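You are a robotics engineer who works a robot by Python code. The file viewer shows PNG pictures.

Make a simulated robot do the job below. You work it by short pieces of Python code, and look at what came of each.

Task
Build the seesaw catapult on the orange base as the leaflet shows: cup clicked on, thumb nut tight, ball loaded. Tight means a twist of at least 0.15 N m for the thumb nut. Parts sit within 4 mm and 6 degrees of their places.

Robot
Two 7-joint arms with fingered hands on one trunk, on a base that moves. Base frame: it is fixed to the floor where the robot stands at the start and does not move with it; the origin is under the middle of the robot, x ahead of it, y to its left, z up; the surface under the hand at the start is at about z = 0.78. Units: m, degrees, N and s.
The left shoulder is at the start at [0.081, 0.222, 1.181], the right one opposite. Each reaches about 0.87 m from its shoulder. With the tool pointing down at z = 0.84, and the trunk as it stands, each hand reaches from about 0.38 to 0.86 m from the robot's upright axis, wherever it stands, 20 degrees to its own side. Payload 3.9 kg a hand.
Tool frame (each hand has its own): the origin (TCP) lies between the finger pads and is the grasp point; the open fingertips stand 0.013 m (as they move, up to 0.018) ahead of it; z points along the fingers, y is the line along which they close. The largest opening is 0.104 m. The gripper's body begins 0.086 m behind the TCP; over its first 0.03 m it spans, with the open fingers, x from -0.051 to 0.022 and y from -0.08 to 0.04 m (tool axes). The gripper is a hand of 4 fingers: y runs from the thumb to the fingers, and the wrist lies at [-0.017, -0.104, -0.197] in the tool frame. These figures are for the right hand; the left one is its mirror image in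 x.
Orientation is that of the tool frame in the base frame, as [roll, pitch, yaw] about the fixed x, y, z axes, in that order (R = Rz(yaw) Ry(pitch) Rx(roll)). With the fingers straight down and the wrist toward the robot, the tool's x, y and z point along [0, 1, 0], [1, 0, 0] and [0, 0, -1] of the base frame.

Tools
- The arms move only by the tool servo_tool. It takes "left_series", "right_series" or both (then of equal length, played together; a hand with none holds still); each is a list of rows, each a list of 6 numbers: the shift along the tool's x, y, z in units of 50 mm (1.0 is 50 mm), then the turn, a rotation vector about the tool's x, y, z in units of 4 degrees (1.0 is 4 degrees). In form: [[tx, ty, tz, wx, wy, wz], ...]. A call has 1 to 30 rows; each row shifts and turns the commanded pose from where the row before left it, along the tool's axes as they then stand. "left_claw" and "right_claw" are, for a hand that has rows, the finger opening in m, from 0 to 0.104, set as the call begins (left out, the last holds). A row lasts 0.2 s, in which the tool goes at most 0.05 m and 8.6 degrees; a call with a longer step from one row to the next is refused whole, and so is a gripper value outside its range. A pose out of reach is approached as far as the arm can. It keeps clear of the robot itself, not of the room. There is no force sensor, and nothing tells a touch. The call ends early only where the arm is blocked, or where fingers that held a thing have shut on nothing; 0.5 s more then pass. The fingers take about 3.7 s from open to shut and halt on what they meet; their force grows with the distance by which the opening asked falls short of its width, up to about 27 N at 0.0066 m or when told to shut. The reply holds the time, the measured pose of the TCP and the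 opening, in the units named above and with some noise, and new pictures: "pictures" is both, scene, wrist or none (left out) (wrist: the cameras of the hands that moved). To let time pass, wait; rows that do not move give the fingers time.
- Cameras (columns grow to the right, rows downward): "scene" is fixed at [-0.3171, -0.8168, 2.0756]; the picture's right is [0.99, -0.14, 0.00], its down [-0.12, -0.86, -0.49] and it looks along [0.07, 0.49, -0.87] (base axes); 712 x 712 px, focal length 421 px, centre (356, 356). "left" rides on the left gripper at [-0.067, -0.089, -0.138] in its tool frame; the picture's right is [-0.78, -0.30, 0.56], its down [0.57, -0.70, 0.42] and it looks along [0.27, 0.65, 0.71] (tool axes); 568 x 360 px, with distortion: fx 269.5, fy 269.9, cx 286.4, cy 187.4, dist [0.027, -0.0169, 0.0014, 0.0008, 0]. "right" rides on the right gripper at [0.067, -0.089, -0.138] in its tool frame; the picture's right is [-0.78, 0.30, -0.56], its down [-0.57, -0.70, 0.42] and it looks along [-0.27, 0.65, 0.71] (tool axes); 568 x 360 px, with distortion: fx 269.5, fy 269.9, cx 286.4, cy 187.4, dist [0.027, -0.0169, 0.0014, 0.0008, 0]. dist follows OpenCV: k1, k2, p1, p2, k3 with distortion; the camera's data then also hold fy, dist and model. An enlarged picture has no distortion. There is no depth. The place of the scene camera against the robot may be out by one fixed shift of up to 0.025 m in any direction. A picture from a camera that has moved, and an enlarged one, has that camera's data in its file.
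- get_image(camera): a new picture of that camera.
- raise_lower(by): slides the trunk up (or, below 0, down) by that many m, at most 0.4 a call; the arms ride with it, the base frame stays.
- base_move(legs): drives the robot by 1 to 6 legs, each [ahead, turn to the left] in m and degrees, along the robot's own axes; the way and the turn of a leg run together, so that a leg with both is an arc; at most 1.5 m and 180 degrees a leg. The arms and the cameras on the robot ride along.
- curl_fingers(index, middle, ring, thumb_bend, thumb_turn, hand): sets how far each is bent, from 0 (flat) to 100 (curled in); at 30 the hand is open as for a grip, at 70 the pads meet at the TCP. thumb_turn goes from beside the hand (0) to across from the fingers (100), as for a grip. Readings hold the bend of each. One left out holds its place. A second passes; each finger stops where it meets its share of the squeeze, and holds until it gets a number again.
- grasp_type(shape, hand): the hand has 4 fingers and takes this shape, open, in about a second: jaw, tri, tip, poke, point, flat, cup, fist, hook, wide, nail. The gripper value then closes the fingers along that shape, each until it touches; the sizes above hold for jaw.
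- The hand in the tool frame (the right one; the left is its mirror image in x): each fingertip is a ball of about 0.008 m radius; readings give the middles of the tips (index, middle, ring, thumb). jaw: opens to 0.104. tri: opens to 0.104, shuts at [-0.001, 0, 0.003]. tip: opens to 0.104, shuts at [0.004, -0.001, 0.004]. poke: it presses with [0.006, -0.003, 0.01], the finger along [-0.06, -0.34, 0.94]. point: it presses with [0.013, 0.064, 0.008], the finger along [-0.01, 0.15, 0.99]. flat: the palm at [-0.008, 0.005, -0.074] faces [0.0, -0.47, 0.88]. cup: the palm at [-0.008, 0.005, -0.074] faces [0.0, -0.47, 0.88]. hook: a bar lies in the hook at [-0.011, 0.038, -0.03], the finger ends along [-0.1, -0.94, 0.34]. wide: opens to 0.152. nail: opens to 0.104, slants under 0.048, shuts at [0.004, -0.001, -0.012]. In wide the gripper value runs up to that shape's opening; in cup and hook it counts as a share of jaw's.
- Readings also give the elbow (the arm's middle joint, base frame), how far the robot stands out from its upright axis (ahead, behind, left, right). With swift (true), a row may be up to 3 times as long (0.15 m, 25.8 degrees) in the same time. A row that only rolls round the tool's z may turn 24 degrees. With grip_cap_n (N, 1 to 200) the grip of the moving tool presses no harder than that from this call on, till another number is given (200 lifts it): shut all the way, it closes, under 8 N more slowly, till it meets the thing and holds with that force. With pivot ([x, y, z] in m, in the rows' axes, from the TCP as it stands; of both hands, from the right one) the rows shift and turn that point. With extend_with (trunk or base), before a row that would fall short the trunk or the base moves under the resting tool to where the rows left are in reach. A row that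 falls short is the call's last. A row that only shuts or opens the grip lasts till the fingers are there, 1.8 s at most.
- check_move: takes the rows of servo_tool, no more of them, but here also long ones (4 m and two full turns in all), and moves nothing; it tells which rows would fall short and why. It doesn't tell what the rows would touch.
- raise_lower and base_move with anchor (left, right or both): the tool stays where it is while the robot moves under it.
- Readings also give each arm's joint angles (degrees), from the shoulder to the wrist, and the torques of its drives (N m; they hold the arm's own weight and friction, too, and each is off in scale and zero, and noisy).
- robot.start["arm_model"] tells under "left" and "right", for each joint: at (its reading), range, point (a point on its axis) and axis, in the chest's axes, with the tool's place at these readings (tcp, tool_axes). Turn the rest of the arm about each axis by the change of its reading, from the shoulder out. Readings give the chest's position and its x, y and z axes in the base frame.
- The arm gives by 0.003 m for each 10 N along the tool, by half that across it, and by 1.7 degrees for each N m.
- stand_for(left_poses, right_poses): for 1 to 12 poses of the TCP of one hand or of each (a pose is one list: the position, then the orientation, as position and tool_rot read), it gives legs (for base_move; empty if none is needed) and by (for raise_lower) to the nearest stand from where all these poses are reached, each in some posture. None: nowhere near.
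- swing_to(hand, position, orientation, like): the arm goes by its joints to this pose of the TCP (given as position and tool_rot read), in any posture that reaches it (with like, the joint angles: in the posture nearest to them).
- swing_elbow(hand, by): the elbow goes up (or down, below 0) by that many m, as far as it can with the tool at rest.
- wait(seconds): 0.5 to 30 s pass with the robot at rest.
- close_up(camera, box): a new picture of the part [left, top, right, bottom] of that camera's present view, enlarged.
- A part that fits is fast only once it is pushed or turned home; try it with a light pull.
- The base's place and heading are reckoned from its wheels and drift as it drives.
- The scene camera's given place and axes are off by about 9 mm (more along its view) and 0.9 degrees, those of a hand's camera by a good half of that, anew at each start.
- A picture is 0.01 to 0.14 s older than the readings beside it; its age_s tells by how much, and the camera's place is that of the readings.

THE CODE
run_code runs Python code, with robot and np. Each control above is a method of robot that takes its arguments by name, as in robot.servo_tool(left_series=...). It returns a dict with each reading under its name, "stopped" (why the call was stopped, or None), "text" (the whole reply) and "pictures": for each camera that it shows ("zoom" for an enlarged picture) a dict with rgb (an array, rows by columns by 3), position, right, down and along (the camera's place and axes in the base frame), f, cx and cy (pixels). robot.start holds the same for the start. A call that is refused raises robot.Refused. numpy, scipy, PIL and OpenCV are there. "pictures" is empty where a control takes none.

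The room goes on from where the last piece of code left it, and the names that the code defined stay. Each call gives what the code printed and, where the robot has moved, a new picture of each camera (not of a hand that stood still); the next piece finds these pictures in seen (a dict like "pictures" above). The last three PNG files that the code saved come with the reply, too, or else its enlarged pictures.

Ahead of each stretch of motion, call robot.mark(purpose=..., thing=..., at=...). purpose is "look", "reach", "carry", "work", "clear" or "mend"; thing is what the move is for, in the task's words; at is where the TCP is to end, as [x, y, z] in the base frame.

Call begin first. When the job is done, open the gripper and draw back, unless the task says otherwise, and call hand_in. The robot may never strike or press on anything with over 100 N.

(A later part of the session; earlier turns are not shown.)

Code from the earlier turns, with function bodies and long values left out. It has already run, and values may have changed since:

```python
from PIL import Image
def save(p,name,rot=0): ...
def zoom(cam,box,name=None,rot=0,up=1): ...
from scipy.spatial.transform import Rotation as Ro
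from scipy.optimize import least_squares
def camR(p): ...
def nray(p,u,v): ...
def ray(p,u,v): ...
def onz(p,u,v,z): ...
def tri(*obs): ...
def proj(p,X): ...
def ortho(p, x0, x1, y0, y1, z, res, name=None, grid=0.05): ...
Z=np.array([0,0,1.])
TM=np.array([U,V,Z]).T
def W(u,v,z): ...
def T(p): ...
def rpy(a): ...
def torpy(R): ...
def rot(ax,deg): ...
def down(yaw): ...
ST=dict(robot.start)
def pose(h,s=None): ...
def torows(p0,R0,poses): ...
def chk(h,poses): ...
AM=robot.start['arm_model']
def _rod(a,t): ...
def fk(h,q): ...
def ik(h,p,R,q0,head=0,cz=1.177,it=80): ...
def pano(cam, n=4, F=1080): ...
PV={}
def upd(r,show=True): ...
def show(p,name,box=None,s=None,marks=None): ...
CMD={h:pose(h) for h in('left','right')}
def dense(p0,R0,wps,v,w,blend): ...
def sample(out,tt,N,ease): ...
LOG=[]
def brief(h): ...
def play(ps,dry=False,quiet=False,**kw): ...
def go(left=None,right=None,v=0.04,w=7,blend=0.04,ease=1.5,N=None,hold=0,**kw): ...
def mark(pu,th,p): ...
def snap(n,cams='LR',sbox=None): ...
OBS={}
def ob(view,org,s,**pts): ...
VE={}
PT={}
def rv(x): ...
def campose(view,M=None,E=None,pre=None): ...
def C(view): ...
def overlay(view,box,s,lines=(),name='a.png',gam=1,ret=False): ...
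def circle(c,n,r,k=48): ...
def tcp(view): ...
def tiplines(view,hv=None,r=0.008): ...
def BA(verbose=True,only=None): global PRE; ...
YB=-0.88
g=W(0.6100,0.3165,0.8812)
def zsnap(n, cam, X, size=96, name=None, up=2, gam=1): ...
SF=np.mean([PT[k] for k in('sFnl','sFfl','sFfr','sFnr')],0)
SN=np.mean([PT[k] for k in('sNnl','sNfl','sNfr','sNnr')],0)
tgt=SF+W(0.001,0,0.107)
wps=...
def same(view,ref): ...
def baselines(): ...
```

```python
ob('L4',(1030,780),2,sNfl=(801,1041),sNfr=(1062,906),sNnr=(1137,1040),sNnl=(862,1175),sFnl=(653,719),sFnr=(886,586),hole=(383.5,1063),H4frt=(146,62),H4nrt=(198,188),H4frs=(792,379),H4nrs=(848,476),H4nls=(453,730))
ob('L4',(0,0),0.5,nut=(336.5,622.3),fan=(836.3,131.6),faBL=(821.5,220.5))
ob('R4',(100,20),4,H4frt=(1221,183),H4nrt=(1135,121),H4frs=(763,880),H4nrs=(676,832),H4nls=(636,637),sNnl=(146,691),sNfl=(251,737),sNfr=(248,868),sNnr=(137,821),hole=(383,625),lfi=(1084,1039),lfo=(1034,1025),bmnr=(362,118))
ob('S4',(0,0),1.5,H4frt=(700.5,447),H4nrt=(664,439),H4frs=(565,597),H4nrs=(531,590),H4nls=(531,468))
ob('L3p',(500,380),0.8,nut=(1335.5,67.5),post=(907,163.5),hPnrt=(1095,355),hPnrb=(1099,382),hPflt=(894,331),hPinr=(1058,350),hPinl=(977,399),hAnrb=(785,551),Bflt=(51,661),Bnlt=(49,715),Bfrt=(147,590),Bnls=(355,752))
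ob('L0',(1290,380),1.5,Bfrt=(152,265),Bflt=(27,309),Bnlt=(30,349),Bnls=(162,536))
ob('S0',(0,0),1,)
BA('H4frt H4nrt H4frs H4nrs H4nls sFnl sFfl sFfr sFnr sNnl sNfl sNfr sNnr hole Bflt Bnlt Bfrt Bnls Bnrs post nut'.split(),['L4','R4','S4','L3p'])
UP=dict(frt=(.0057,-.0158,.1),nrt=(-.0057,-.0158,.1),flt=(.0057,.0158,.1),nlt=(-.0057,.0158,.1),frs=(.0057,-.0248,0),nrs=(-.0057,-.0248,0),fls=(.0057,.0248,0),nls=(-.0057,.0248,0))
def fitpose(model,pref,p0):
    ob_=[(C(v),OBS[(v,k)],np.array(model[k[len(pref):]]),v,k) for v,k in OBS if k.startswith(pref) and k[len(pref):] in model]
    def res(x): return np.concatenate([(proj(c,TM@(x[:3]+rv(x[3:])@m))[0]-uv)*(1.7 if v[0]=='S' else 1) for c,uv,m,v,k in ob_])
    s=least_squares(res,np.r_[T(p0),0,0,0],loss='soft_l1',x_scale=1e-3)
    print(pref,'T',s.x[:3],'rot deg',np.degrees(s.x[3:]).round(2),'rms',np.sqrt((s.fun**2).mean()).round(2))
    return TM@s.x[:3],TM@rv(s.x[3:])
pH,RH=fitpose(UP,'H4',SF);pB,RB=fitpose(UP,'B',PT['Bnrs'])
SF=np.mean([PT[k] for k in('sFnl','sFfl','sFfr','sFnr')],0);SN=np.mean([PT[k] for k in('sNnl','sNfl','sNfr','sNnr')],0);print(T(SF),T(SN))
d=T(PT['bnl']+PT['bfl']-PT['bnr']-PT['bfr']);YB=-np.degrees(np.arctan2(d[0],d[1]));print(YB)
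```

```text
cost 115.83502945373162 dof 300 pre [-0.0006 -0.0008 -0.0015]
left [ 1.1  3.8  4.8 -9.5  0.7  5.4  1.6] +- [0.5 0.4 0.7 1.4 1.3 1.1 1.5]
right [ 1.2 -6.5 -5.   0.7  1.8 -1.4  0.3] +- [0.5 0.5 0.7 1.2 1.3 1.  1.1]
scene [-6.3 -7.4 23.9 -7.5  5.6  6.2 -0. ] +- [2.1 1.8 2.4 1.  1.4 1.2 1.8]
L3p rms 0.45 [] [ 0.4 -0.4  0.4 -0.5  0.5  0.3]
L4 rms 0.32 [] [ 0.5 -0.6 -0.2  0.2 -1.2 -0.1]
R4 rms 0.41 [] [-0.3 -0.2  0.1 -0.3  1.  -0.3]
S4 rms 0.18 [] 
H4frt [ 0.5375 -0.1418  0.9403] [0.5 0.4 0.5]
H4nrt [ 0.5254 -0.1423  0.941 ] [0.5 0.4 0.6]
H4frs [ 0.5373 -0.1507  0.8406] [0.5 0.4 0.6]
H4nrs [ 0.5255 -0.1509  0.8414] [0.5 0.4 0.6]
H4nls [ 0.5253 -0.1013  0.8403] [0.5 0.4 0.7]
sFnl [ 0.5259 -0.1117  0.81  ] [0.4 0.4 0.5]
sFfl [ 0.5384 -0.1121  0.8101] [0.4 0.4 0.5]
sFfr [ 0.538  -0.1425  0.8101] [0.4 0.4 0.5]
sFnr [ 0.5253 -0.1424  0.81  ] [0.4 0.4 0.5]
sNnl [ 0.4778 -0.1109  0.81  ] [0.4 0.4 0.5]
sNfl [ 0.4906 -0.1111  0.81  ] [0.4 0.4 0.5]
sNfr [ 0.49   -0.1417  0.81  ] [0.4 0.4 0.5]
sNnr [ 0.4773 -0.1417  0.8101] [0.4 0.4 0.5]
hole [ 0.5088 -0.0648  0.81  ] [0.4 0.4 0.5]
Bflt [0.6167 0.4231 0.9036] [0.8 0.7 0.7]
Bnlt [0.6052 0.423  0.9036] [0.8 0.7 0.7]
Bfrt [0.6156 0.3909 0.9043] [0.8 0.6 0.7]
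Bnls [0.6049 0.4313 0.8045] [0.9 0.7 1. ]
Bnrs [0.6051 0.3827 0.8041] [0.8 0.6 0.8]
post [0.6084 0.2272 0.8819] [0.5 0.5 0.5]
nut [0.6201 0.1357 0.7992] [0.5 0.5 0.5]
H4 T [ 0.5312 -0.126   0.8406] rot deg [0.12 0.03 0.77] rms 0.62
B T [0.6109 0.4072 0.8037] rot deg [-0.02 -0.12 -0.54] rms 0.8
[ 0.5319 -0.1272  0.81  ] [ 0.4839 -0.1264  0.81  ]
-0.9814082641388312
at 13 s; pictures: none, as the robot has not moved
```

```python
def carry(h,pO,RO,pG,RG):
    # commanded pose that takes the held thing from (pO,RO) to (pG,RG)
    p,R=CMD[h];D=RG@RO.T;return pG+D@(p-pO),D@R
def wrench(h,s1,s0):
    q=s1[h+'_joint angles'];pp,RR,pts,axs=fk(h,q);J=np.cross(axs,pp-pts).T
    dt=np.array(s1[h+'_joint torques'])-np.array(s0[h+'_joint torques']);w=np.array([1,1,1.5,1.5,6,6,10])
    return np.linalg.lstsq(J.T*w[:,None],dt*w,rcond=None)[0].round(1),dt.round(2)
RBASE=TM@rot(Z,YB)
p1,R1=carry('left',pH,TM@rot(Z,0.5),SF,RBASE)
s0=dict(ST)
mark('carry','first blue upright',p1)
go(left=[(p1+[0,0,0.024],R1,0.004),(p1+[0,0,0.014],R1,0.004),(p1-[0,0,0.003],R1,0.006)],blend=0.002)
print(wrench('left',ST,s0))
zsnap('R5','right',SF+[0,0,0.035],170,None);same('R5','R4')
def uplines(p,R):
    P={k:p+R@np.array(v) for k,v in UP.items()}
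    return [np.array([P[k] for k in('nrt','frt','frs','nrs','nrt','nlt','nls','nrs')])]
overlay('R5',[100,0,460,357],3,uplines(SF,RBASE),'a.png',0.8)
```

```text
["left joints allow a turn about the tool's z of: [150.0, -90.0]"]
left t 15.2 T [ 0.534  -0.1292  0.8867] meas-cmd mm [ 0.2 -0.2  3.2] deg [-0.1   0.   -0.04] open 0.0064 q [53.5, 12.6, -66.5, 95.5, 17.6, -91.3, 79.0] elbow [0.323 0.219 1.019] cz 1.1771
   tips [[-0.0091, 0.0105, 0.0038], [0.0108, 0.0086, 0.0036], [0.0303, -0.0039, -0.0648], [-0.0001, -0.0137, 0.0022]] tq [10.94, -1.76, 5.99, 3.61, -0.45, 0.26, 0.09]
(array([ 0.4, -1.3, -6.9]), array([-2.3 , -0.98, -2.65, -1.79,  0.96, -0.02,  0.06]))
at 15 s; pictures: scene, left, a.png
```

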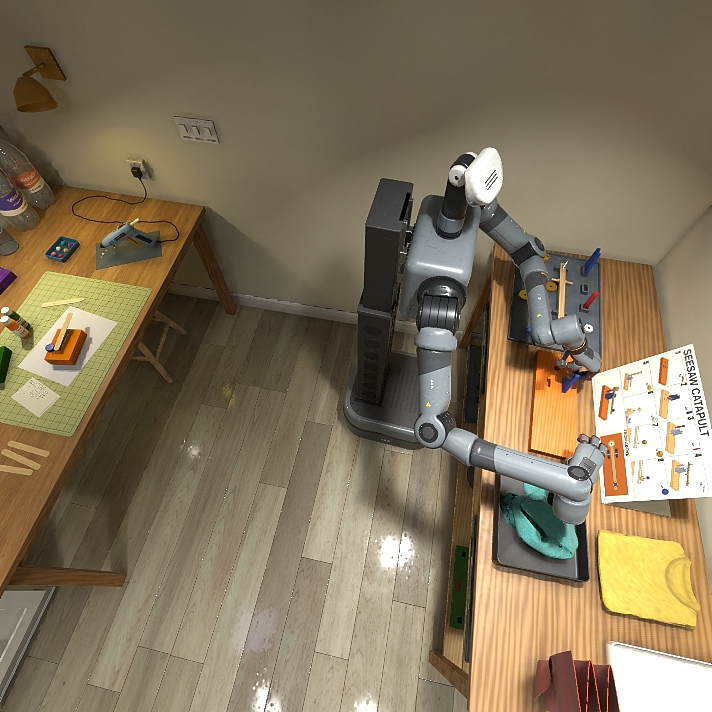

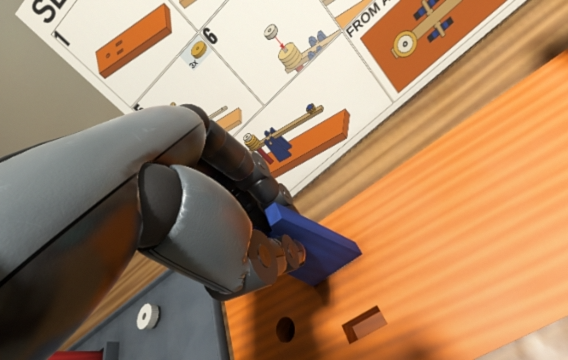

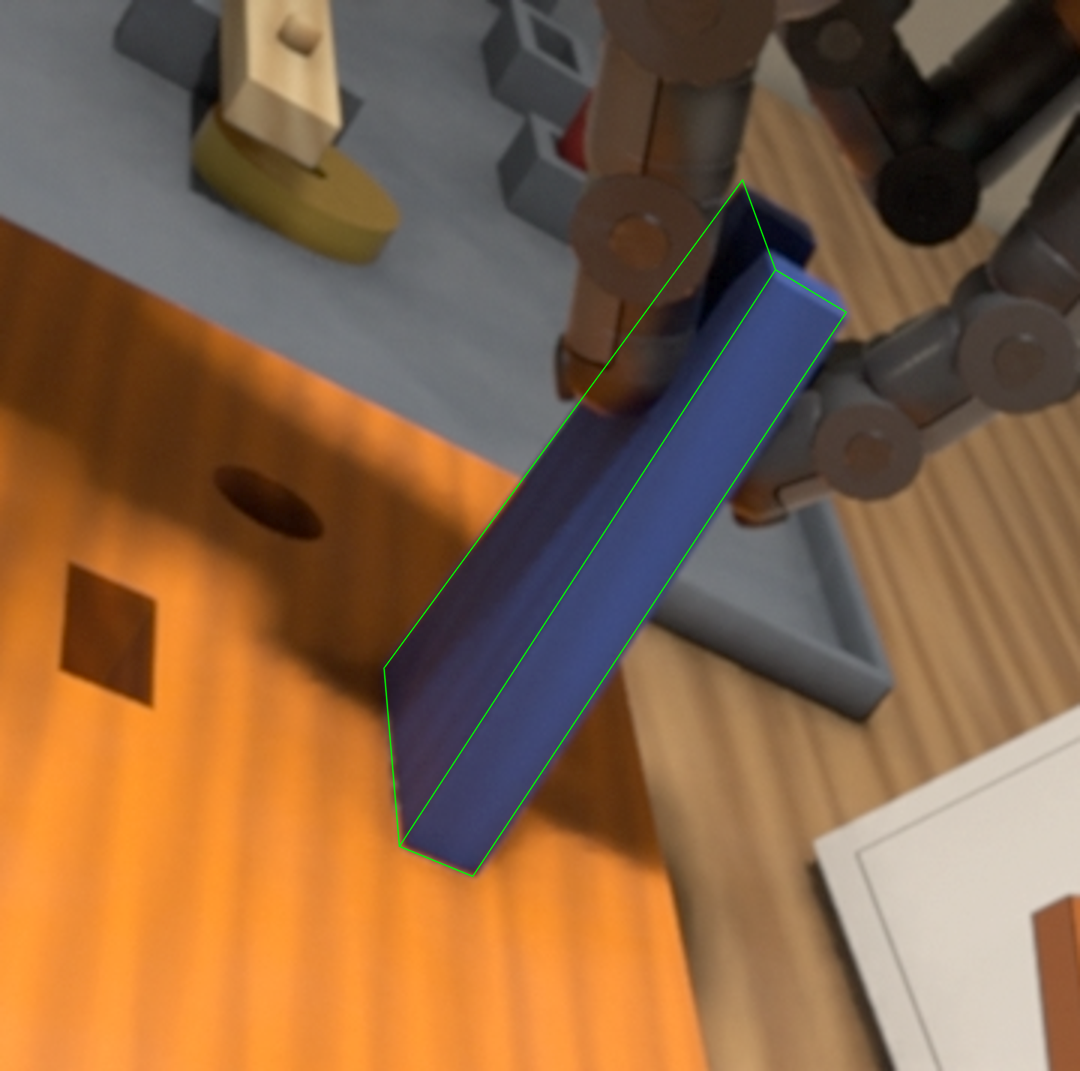

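```python
mark('work','first blue upright',p1)
go(left=[(p1-[0,0,0.0065],R1,0.003)],ease=0.5)
print(wrench('left',ST,s0))
zsnap('R6','right',SF+[0,0,0.035],170,None);same('R6','R4')
go(left=[(p1+[0,0,0.0022],R1,0.004)],ease=0.5)
print(wrench('left',ST,s0))
zsnap('R7','right',SF+[0,0,0.035],170,None);same('R7','R4')
Image.fromarray(np.hstack([overlay(v,[200,40,410,320],3.4,uplines(SF,RBASE),gam=0.8,ret=True) for v in('R6','R7')])).save('a.png')
```

```text
["left joints allow a turn about the tool's z of: [150.0, -90.0]"]
left t 15.9 T [ 0.5337 -0.1282  0.8866] meas-cmd mm [-0.1  0.8  6.6] deg [-0.21 -0.19 -0.04] open 0.0065 q [53.4, 12.5, -66.5, 95.5, 17.3, -91.2, 79.1] elbow [0.324 0.22  1.018] cz 1.1776
   tips [[-0.0091, 0.0105, 0.0038], [0.0108, 0.0086, 0.0036], [0.0303, -0.0039, -0.0648], [-0.0001, -0.0137, 0.0022]] tq [8.91, -1.5, 4.4, 3.64, 0.42, 0.11, 0.06]
(array([ -1.7,  -1.3, -10.3]), array([-4.33, -0.72, -4.24, -1.76,  1.83, -0.17,  0.03]))
["left joints allow a turn about the tool's z of: [150.0, -40.0]"]
left t 16.8 T [ 0.5344 -0.1294  0.8878] meas-cmd mm [ 0.6 -0.3 -0.9] deg [0.01 0.3  0.06] open 0.0062 q [53.6, 12.5, -66.2, 95.7, 17.8, -91.8, 78.7] elbow [0.325 0.219 1.018] cz 1.1776
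   tips [[-0.0091, 0.0105, 0.0038], [0.0108, 0.0086, 0.0036], [0.0303, -0.0039, -0.0648], [-0.0001, -0.0137, 0.0022]] tq [14.31, -2.08, 8.12, 5.41, -1.37, 0.12, 0.02]
(array([-1.5,  0.5,  1. ]), array([ 1.07, -1.3 , -0.52,  0.01,  0.04, -0.16, -0.01]))
at 17 s; pictures: scene, a.png
```

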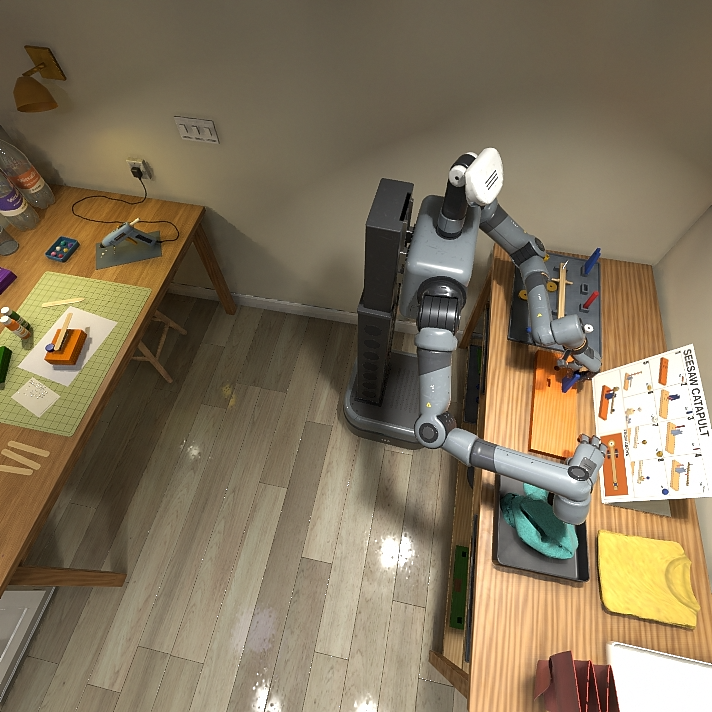

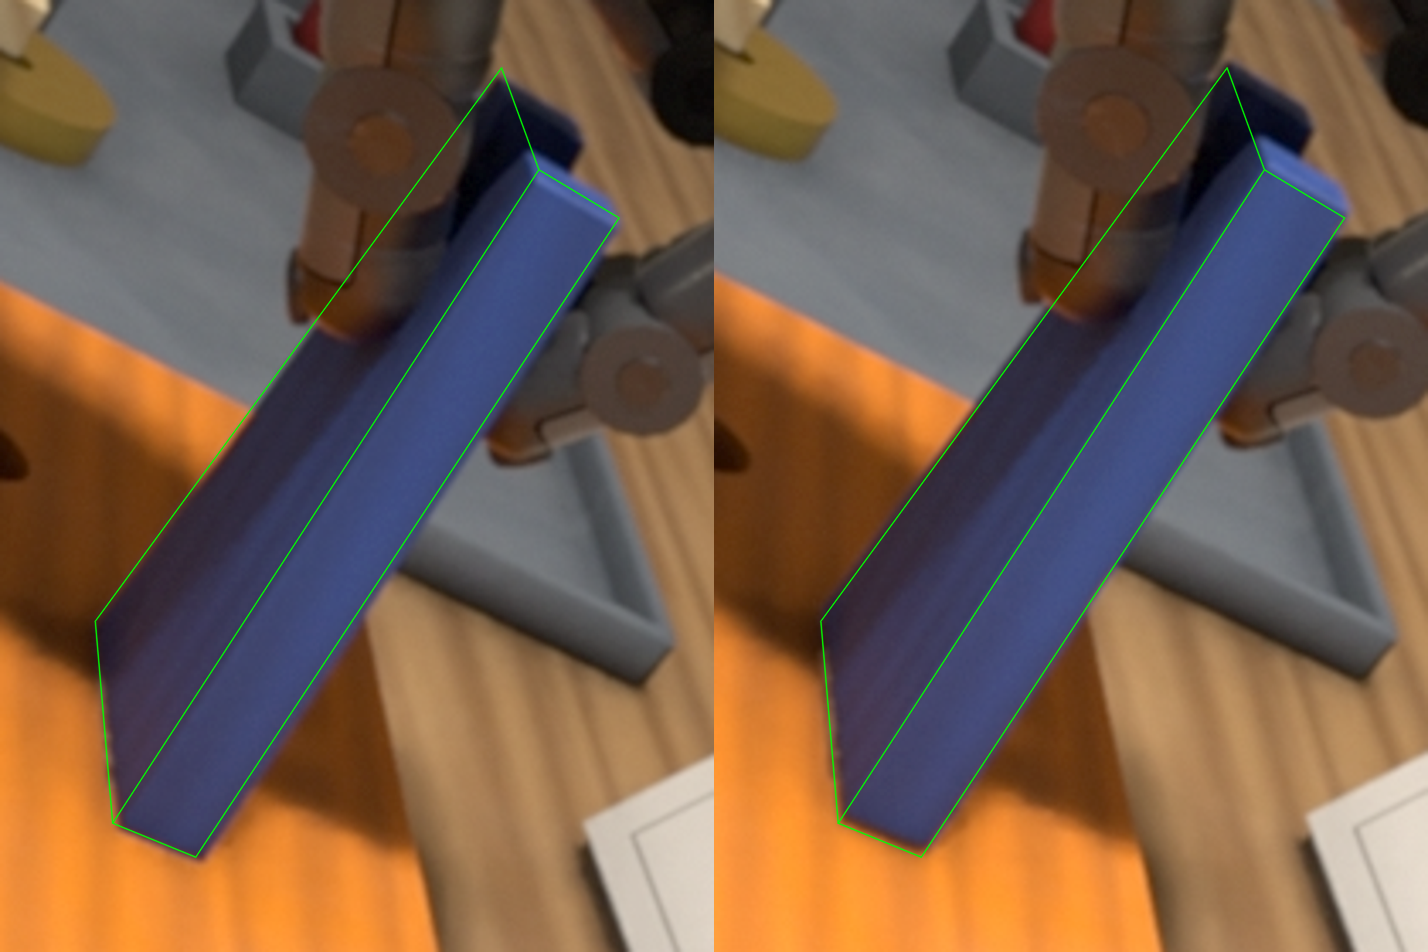

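```python
go(left=[(p1-[0,0,0.009],R1,0.005)],ease=0.5)
print(wrench('left',ST,s0))
zsnap('R8','right',SF+[0,0,0.075],260,None);same('R8','R4')
# outline of where the far upright would stand when this grip is used at the near slot
overlay('R8',[150,0,568,357],3,uplines(SF,RBASE)+uplines(SF+(SF-SN),RBASE),'a.png',0.8)
zsnap('R8z','right',SF+[0,0,0.005],95,None);same('R8z','R4')
overlay('R8z',[0,0,568,357],2,baselines()[:1],'b.png',0.8)
```

```text
["left joints allow a turn about the tool's z of: [150.0, -50.0]"]
left t 17.6 T [ 0.5335 -0.1289  0.8861] meas-cmd mm [-0.3  0.1  8.6] deg [-0.22 -0.39 -0.04] open 0.0063 q [53.2, 12.4, -66.4, 95.3, 17.1, -91.0, 78.9] elbow [0.322 0.22  1.016] cz 1.1786
   tips [[-0.0091, 0.0105, 0.0038], [0.0108, 0.0086, 0.0036], [0.0303, -0.0039, -0.0648], [-0.0001, -0.0137, 0.0022]] tq [7.3, -1.25, 3.43, 3.05, 0.61, 0.16, 0.12]
(array([ -0.6,  -2. , -13.1]), array([-5.94, -0.47, -5.21, -2.35,  2.02, -0.12,  0.09]))
at 18 s; pictures: scene, a.png, b.png
```

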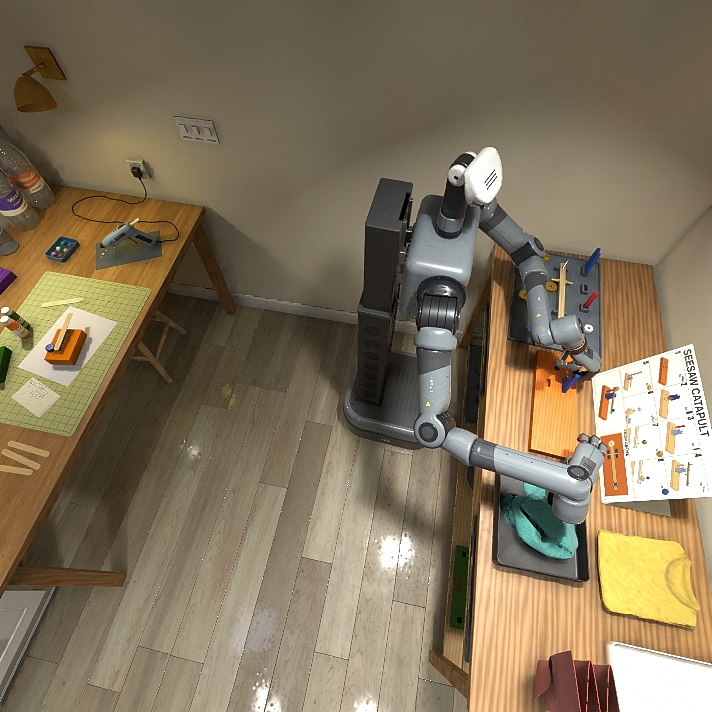

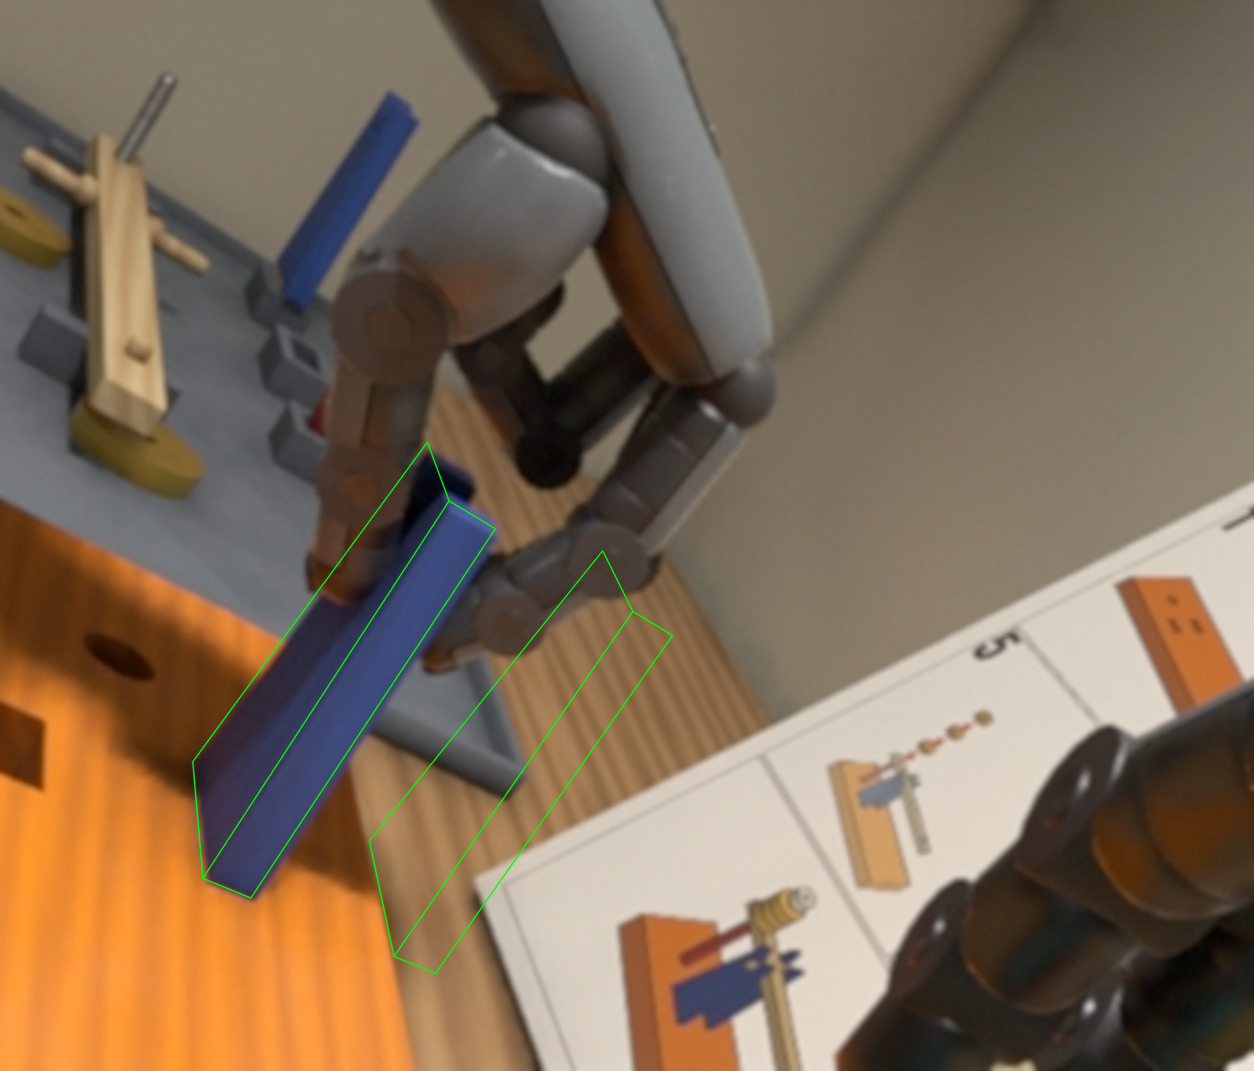

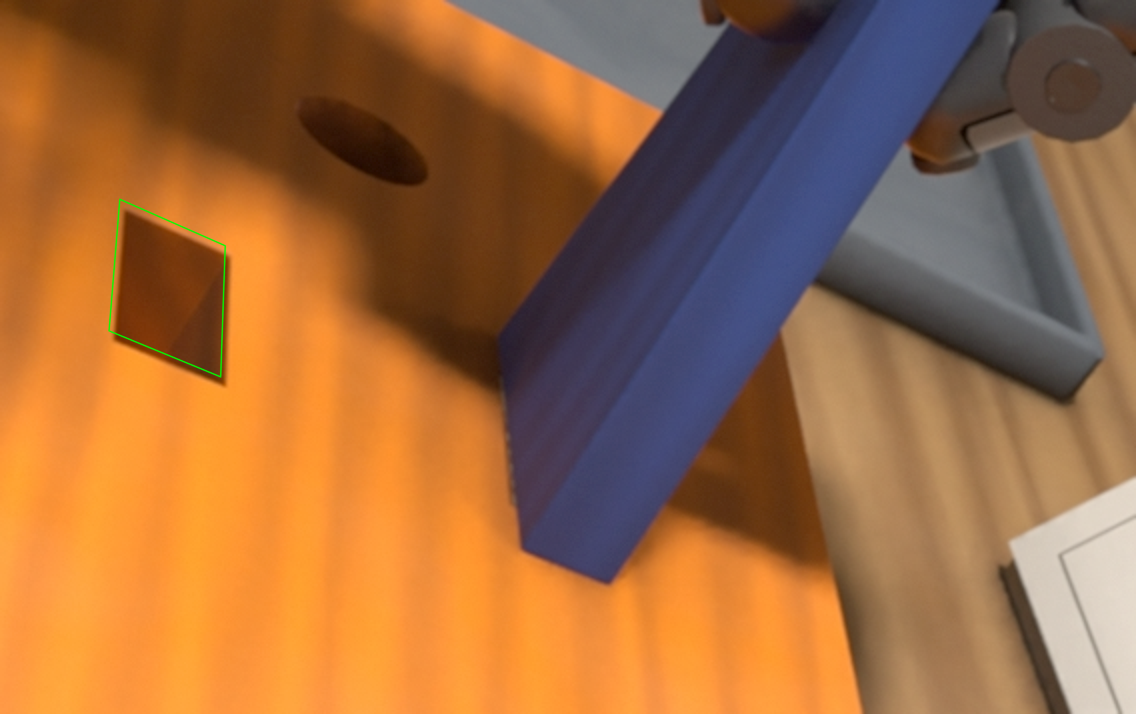

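```python
def onplane(c,uv,p0,n):
    o,d=ray(c,*uv);return o+d*((p0-o)@n)/(d@n)
VE['R8'][2]+=0.0016
p,R=pose('left')
for n,uv,x in[('PIP',(608,565),-0.018),('PIPedge',(608,606),-0.018),('DIP',(503,622),-0.017),('DIPedge',(503,654),-0.017),('MCP',(742,390),-0.012),('thIP',(358,487),-0.009),('thIPe',(315,487),-0.009),('thMCP',(388,327),-0.012),('ringPIP',(548,457),0.03)]:
    X=onplane(C('R8'),(150+uv[0]/3,uv[1]/3),p+R[:,0]*x,R[:,0]);print(n,R.T@(X-p),'rel upright',T(X-SF))
```

```text
PIP [-0.018   0.0279 -0.0326] rel upright [ 0.0285 -0.0208  0.1089]
PIPedge [-0.018   0.0335 -0.0247] rel upright [ 0.0341 -0.021   0.1011]
DIP [-0.017   0.0166 -0.0093] rel upright [ 0.0175 -0.0194  0.0855]
DIPedge [-0.017   0.0209 -0.0029] rel upright [ 0.0217 -0.0196  0.0791]
MCP [-0.012   0.0316 -0.0789] rel upright [ 0.0321 -0.0147  0.1552]
thIP [-0.009  -0.022  -0.0166] rel upright [-0.0208 -0.0097  0.0925]
thIPe [-0.009 -0.029 -0.012] rel upright [-0.0279 -0.0095  0.0879]
thMCP [-0.012  -0.0348 -0.0486] rel upright [-0.034  -0.0121  0.1244]
ringPIP [ 0.03    0.0209 -0.0346] rel upright [0.0235 0.0275 0.1107]
at 18 s; pictures: none, as the robot has not moved
```

```python
for n,uv,x in[('mPIPedge',(658,570),0.003),('mPIPedge',(652,587),0.003)]:
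    X=onplane(C('R8'),(150+uv[0]/3,uv[1]/3),p+R[:,0]*x,R[:,0]);print(n,R.T@(X-p),'rel upright',T(X-SF))
mark('clear','first blue upright',p1)
go(left=[(p1,R1,0.005)],ease=0.5,hold=2,left_claw=0.024)
zsnap('R9','right',SF+[0,0,0.075],260,None);same('R9','R8')
zsnap('S9','scene',SF+[0,0,0.08],118,None)
def ghost(dz=0):
    P={k:SF+(SF-SN)+RBASE@np.array(v)-[0,0,dz] for k,v in UP.items()};return [np.array([P[k] for k in('nrt','frt','flt','nlt','nrt','nrs')])]
overlay('R9',[230,60,450,280],5,ghost(),'a.png',0.7)
overlay('S9',[300,200,600,450],4,ghost(),'b.png',0.7)
```

```text
mPIPedge [ 0.003   0.0475 -0.0323] rel upright [ 0.049  -0.0006  0.1087]
mPIPedge [ 0.003   0.0488 -0.0281] rel upright [ 0.0503 -0.0007  0.1045]
["left joints allow a turn about the tool's z of: [150.0, -90.0]"]
left t 19.0 T [ 0.5334 -0.1293  0.8865] meas-cmd mm [-0.4 -0.2  0. ] deg [ 0.1   0.1  -0.04] open 0.0249 q [53.3, 12.3, -66.2, 95.4, 17.5, -91.6, 78.6] elbow [0.323 0.218 1.015] cz 1.1778
   tips [[-0.0084, 0.0202, 0.0037], [0.0113, 0.0201, 0.0036], [0.0298, -0.0074, -0.0554], [-0.0006, -0.0208, 0.0016]] tq [13.69, -1.13, 7.98, 5.41, -1.32, 0.18, 0.02]
at 19 s; pictures: scene, left, a.png, b.png
```

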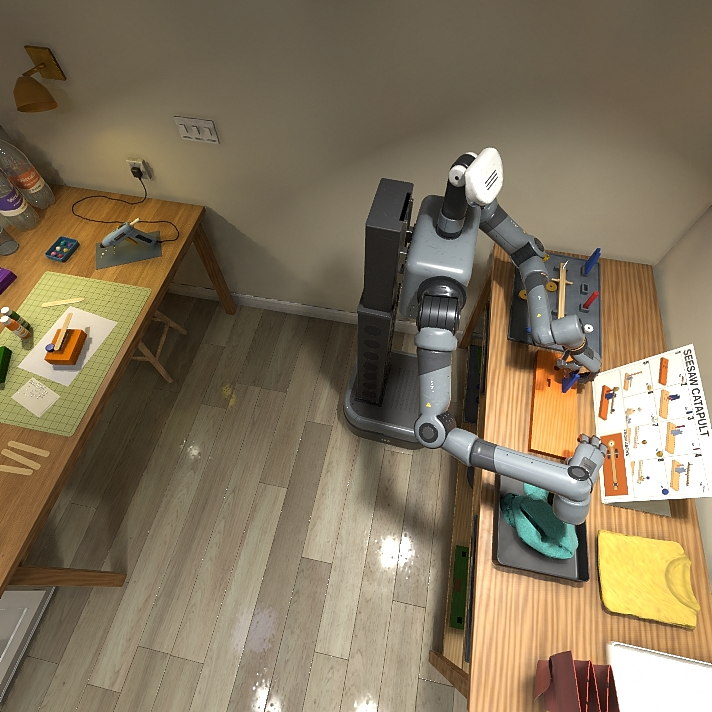

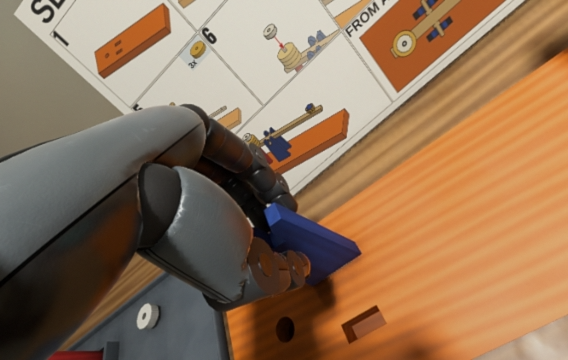

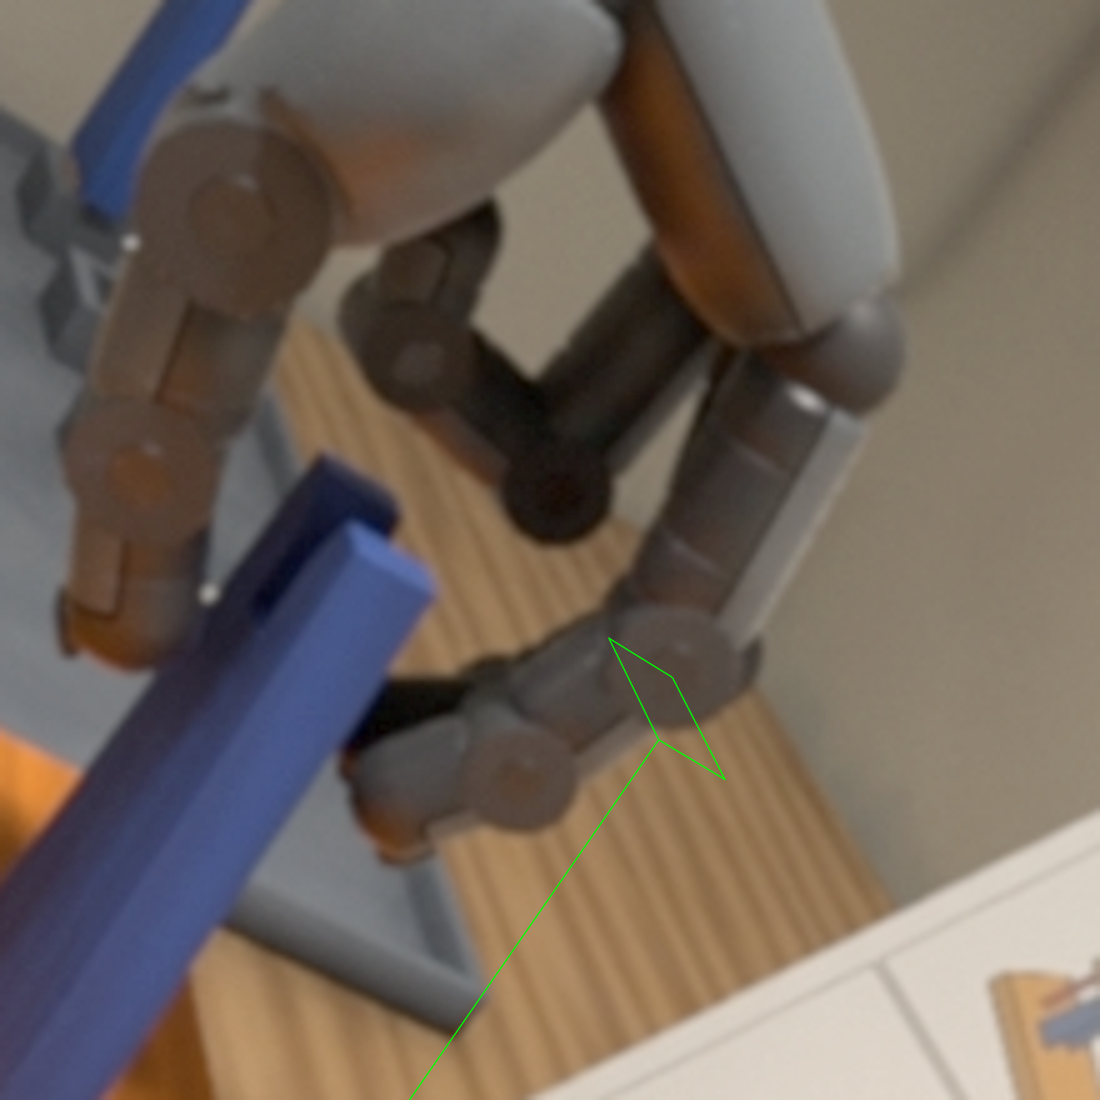

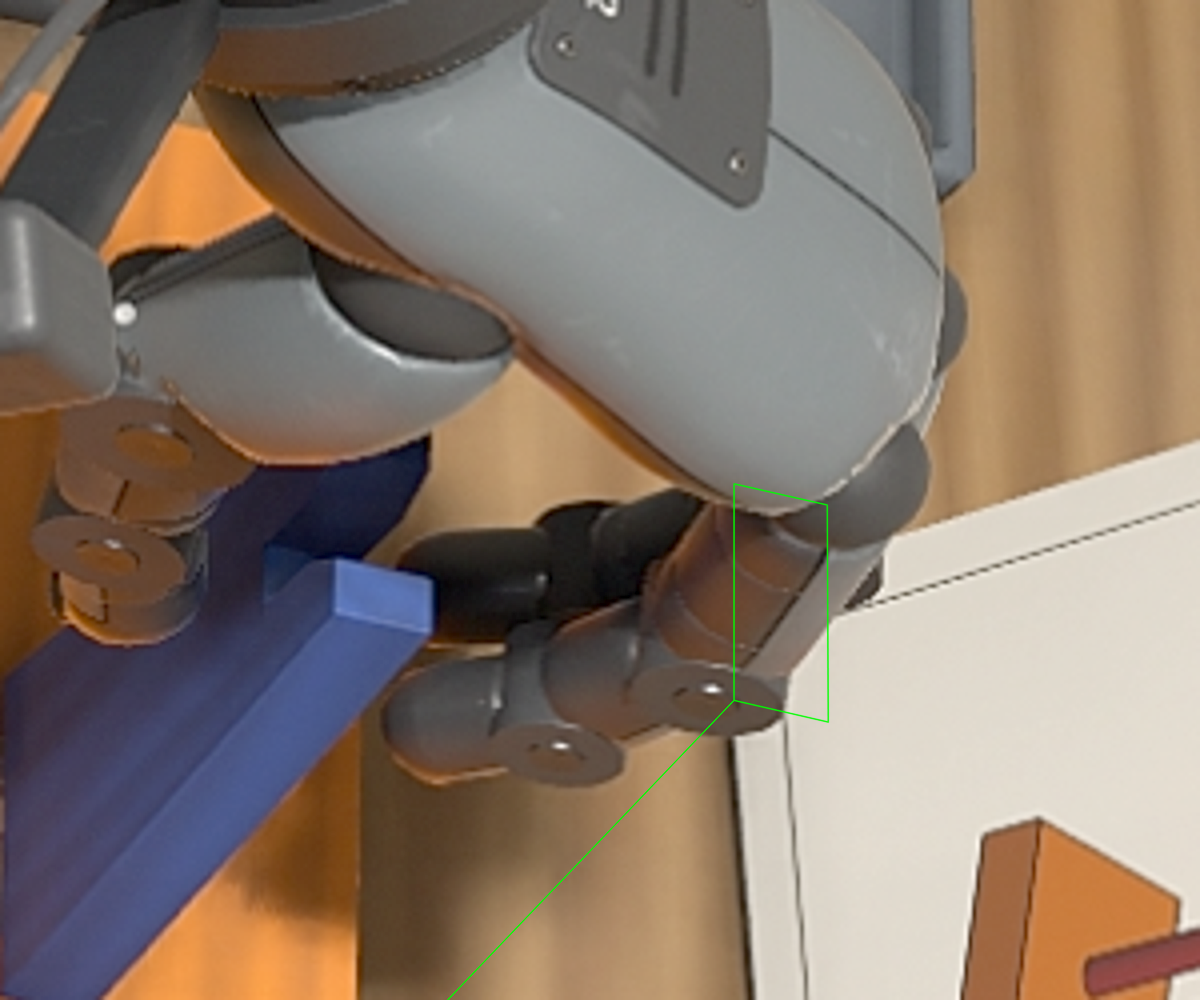

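```python
print(T(onz(C('L0'),1238,408,0.782)),T(onz(C('L0'),1308,1270,0.782)),T(onz(C('R0'),462,18,0.782)))
PV['Sfull']=dict(robot.get_image(camera='scene')['pictures']['scene'],cam='scene')
print('skirt',T(onz(C('Sfull'),355,324,0)),T(onz(C('Sfull'),260,308,0)))
# room corner line, from two views
A=[];b=[]
for v,uv in[('L0',(1000,105)),('R2',(1200,210)),('R0',(484,10))]:
    o,d=ray(C(v),*uv);o=T(o);d=T(d);n=np.array([-d[1],d[0]]);n/=np.linalg.norm(n);A.append(n);b.append(n@o[:2])
print('corner',np.linalg.lstsq(np.array(A),np.array(b),rcond=None)[0])
for yaw in(0,):
    print(ik('left',W(0.611,0.407,0.893),down(yaw),[16.1, 28.3, -4.1, 104.8, 22.8, -80.4, 14.8],-23,it=9)[0],T(ik('left',W(0.611,0.407,0.893),down(yaw),[16.1, 28.3, -4.1, 104.8, 22.8, -80.4, 14.8],-23,it=9)[3]))
```

```text
[0.8687 0.5172 0.782 ] [0.4022 0.4956 0.782 ] [0.8742 0.5171 0.782 ]
skirt [-0.3211  0.4572  0.    ] [-0.8985  0.4271  0.    ]
corner [0.8871 0.5254]
[ 16.7195  34.6215   4.2454  98.6947  32.0888 -78.726    6.2826] [0.1834 0.383  0.9605]
at 19 s; pictures: none, as the robot has not moved
```

```python
g=W(0.6122,0.4072,0.8935)
wps=[(p1+[0,0,0.07],R1,0.025),(g+[0,0,0.065],down(-1.5),0.048),(g,down(-1.5),0.02)]
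go(left=wps,dry=True,blend=0.035)
mark('reach','second blue upright',g)
go(left=wps,blend=0.035,left_claw=0.03)
go(left=[CMD['left']],N=1,left_claw=0.0)
zsnap('L10','left',g-[0,0,0.02],220,'b.png',2,0.7)
```

```text
19 rows every row is in reach
left fingertips at the last pose, as now bent (base frame): [[0.737, 0.12, 0.889], [0.746, 0.139, 0.889], [0.729, 0.167, 0.948], [0.704, 0.146, 0.891]]
STOPPED stopped in row 12 (left hand): the arm was blocked; the commanded pose is now the measured one
["left joints allow a turn about the tool's z of: [220.0, -110.0]", 'stopped in row 12 (left hand): the arm was blocked; the commanded pose is now the measured one']
left t 21.8 T [0.5817 0.1926 0.9578] meas-cmd mm [ -30.5 -214.6   64.3] deg [-0.5  -0.08 -0.7 ] open 0.0302 q [31.0, 55.5, -32.2, 121.4, 38.0, -81.4, 51.5] elbow [0.227 0.435 1.046] cz 1.177
   tips [[-0.0099, 0.023, 0.0041], [0.0107, 0.0226, 0.0038], [0.0299, -0.0069, -0.0536], [0.0004, -0.0241, 0.0007]] tq [11.09, 7.79, 9.3, 4.44, -1.12, 0.52, 0.07]
["left joints allow a turn about the tool's z of: [220.0, -110.0]"]
left t 23.3 T [0.5817 0.1927 0.9578] meas-cmd mm [ -30.5 -214.5   64.3] deg [-0.5  -0.08 -0.7 ] open 0.0 q [31.1, 55.5, -32.2, 121.3, 38.0, -81.4, 51.5] elbow [0.225 0.436 1.051] cz 1.1769
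   tips [[-0.0066, 0.0056, 0.0039], [0.0111, 0.004, 0.0032], [0.0299, -0.0069, -0.0536], [0.0005, -0.0074, 0.0035]] tq [11.6, 6.55, 9.05, 3.79, -1.21, 0.51, 0.17]
at 23 s; pictures: scene, left, b.png
```

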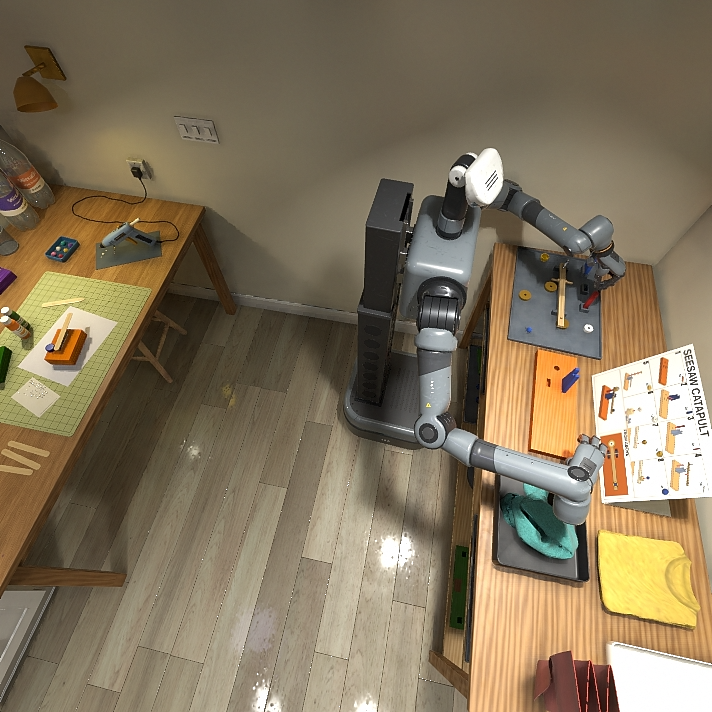

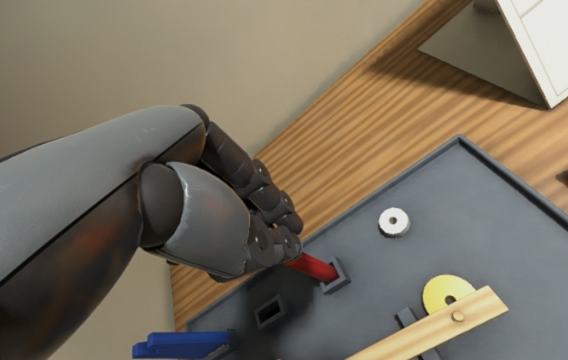

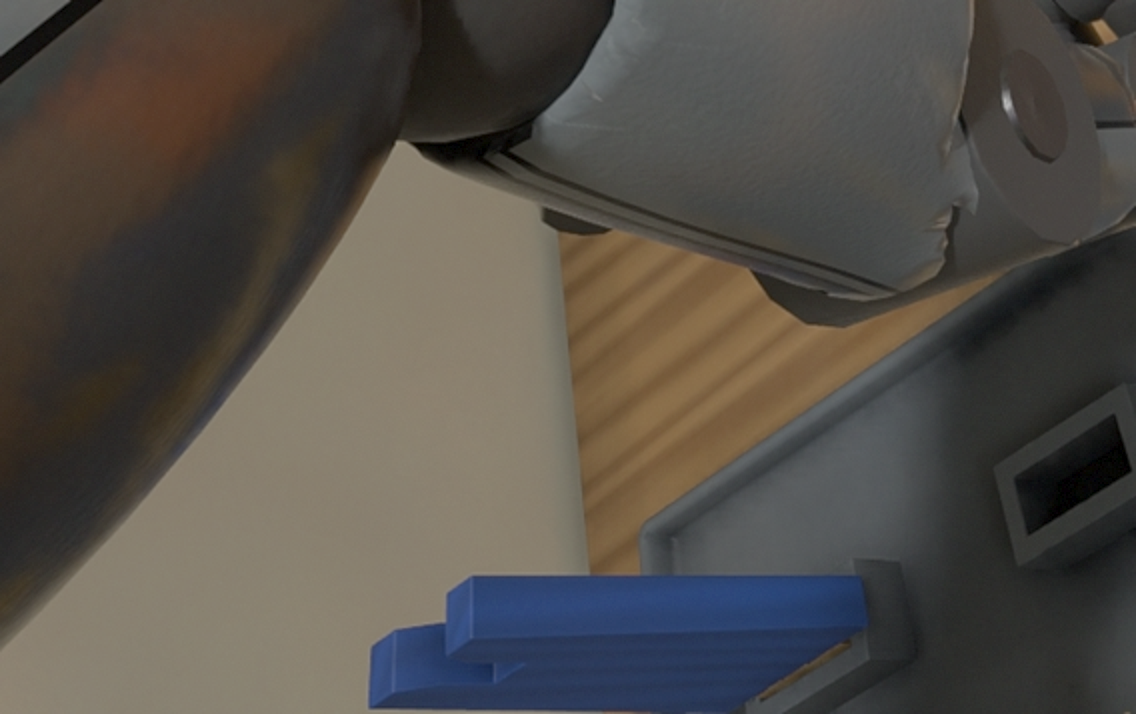

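```python
CMD['left']=pose('left')
class Halt(Exception): pass
def play(ps,dry=False,quiet=False,**kw):
    args={h+'_series':torows(*CMD[h],ps[h]) for h in ps}
    if dry:
        r=robot.check_move(**args);print(len(list(ps.values())[0]),'rows',[l for l in r['text'].split('\n') if 'fingertips' not in l]);return ps
    q0={h:ST[h+'_joint angles'] for h in ps};c0=dict(CMD)
    r=upd(robot.servo_tool(**args,**kw),False)
    extra=[l for l in r['text'].split('\n') if l.split(':')[0] not in robot.start]
    if extra and not quiet: print(extra)
    for h in ps:
        CMD[h]=ps[h][-1]
        if not quiet or r.get('stopped'): brief(h)
    LOG.append(({h:CMD[h] for h in CMD},{k:v for k,v in ST.items() if k not in('pictures','arm_model','text')},ps,q0,c0))
    if r.get('stopped'):
        for h in ps: CMD[h]=pose(h)
        raise Halt(r['stopped'])
    return r
def chest():
    A=np.array(ST['chest axes']).T;u,s,vt=np.linalg.svd(A);return np.array(ST['chest position']),u@vt
def simq(h,q0,ps,kl=0,wt=None,sub=3):
    cp,cR=chest();q=np.array(q0,float);rg=np.array(AM[h]['range']);out=[];Wi=np.diag(wt if wt is not None else np.ones(7))
    for p,R in ps:
        p=cR.T@(p-cp);R=cR.T@R
        for k in range(sub+2):
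            pp,RR,pts,axs=fk(h,q);e=np.r_[p-pp,0.3*Ro.from_matrix(R@RR.T).as_rotvec()]/max(1,sub-k)
            J=np.vstack([np.cross(axs,pp-pts).T,0.3*axs.T]);Jp=Wi@J.T@np.linalg.inv(J@Wi@J.T+1e-6*np.eye(6))
            gq=-(q-rg.mean(1))/(rg[:,1]-rg[:,0])*2
            q=q+np.degrees(Jp@e)+((np.eye(7)-Jp@J)@(gq**3)*kl if k<sub else 0)
        out.append((q.copy(),T(cR@fk(h,q)[2][3]+cp)))
    return out
def lin(a,b,n): return [(a[0]+(b[0]-a[0])*t,rv(Ro.from_matrix(b[1]@a[1].T).as_rotvec()*t)@a[1]) for t in np.linspace(0,1,n+1)[1:]]
D0=down(0)
cases=[([33.5,24.7,-11.5,125.5,21.8,-114.5,32.8],lin((W(.546,.187,1.06),D0),(W(.605,.315,.965),D0),12),[22.5,30.8,-0.9,110.1,26.5,-92.3,16.7]),
([22.5,30.8,-0.9,110.1,26.5,-92.3,16.7],lin((W(.605,.315,.965),D0),(W(.61,.316,.88),down(-.9)),6),[16.1,28.3,-4.1,104.8,22.8,-80.4,14.8]),
([16.1,28.3,-4.1,104.8,22.8,-80.4,14.8],lin((W(.61,.316,.88),D0),(W(.61,.316,.935),D0),4)+lin((W(.61,.316,.935),D0),(W(.555,.26,.945),D0),2)+lin((W(.555,.26,.945),D0),(W(.533,-.128,.94),D0),10)+[(W(.533,-.128,.917),down(-.9))],[55.7,12.5,-64.1,97.5,19.7,-95.7,79.0]),
([53.3,12.3,-66.2,95.4,17.5,-91.6,78.6],lin((W(.533,-.129,.8865),down(-2.4)),(W(.533,-.129,.956),down(-2.4)),3)+lin((W(.533,-.129,.956),down(-2.4)),(W(.5817,.1926,.958),down(-2)),8),[31,55.5,-32.2,121.4,38,-81.4,51.5])]
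for q0,ps,q1 in cases:
    print('true',q1)
    for kl in(0,2): print('   ',kl,simq('left',q0,ps,kl)[-1][0].round(1),simq('left',q0,ps,kl)[-1][1])
r=robot.check_move(left_series=[[0.5,0,0,0,0,0]]);print({k:v for k,v in r.items() if k!='pictures'})
print(ST['robot x, y, heading'],ST['chest position'],ST['chest axes'])
zsnap('R11','right',SF+[0,0,0.035],190,None);same('R11','R4')
overlay('R11',[0,0,568,357],2,baselines()+uplines(SF,RBASE),'a.png',0.8)
```

```text
true [22.5, 30.8, -0.9, 110.1, 26.5, -92.3, 16.7]
    0 [ 22.4  30.9  -0.8 110.4  26.5 -92.4  16.9] [0.2148 0.3595 0.9615]
    2 [ 21.6  38.3  -4.6 111.2  32.1 -89.1  22.3] [0.2072 0.3897 0.9789]
true [16.1, 28.3, -4.1, 104.8, 22.8, -80.4, 14.8]
    0 [ 15.9  28.3  -4.  104.9  23.1 -80.2  14.4] [0.1841 0.3512 0.9406]
    2 [ 15.7  31.1  -5.7 105.2  24.8 -79.1  16.6] [0.1824 0.3627 0.9465]
true [55.7, 12.5, -64.1, 97.5, 19.7, -95.7, 79.0]
    0 [ 38.6  -4.7 -48.9  92.2  -5.  -98.2  58.6] [0.2619 0.1538 0.9609]
    2 [ 42.3  -0.2 -52.4  93.6   1.1 -98.5  63.6] [0.2801 0.1709 0.9718]
true [31, 55.5, -32.2, 121.4, 38, -81.4, 51.5]
    0 [ 30.9  54.5 -31.8 121.5  37.1 -82.7  51.2] [0.2279 0.433  1.0444]
    2 [ 33.2  58.6 -35.2 121.9  39.4 -80.   54.1] [0.2292 0.4433 1.0635]
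{'stopped': None, 'text': 'every row is in reach\nleft fingertips at the last pose, as now bent (base frame): [[0.624, -0.035, 0.953], [0.63, -0.018, 0.954], [0.629, 0.004, 1.011], [0.616, -0.024, 0.954]]', 'every row is in reach': '', 'left fingertips at the last pose, as now bent (base frame)': [[0.624, -0.035, 0.953], [0.63, -0.018, 0.954], [0.629, 0.004, 1.011], [0.616, -0.024, 0.954]]}
[0.0001, -0.0036, -23.3] [0.0009, -0.0016, 1.1769] [[0.9194, -0.3934, -0.0005], [0.3934, 0.9194, 0.0011], [0.0, -0.0012, 1.0]]
at 23 s; pictures: scene, a.png
```

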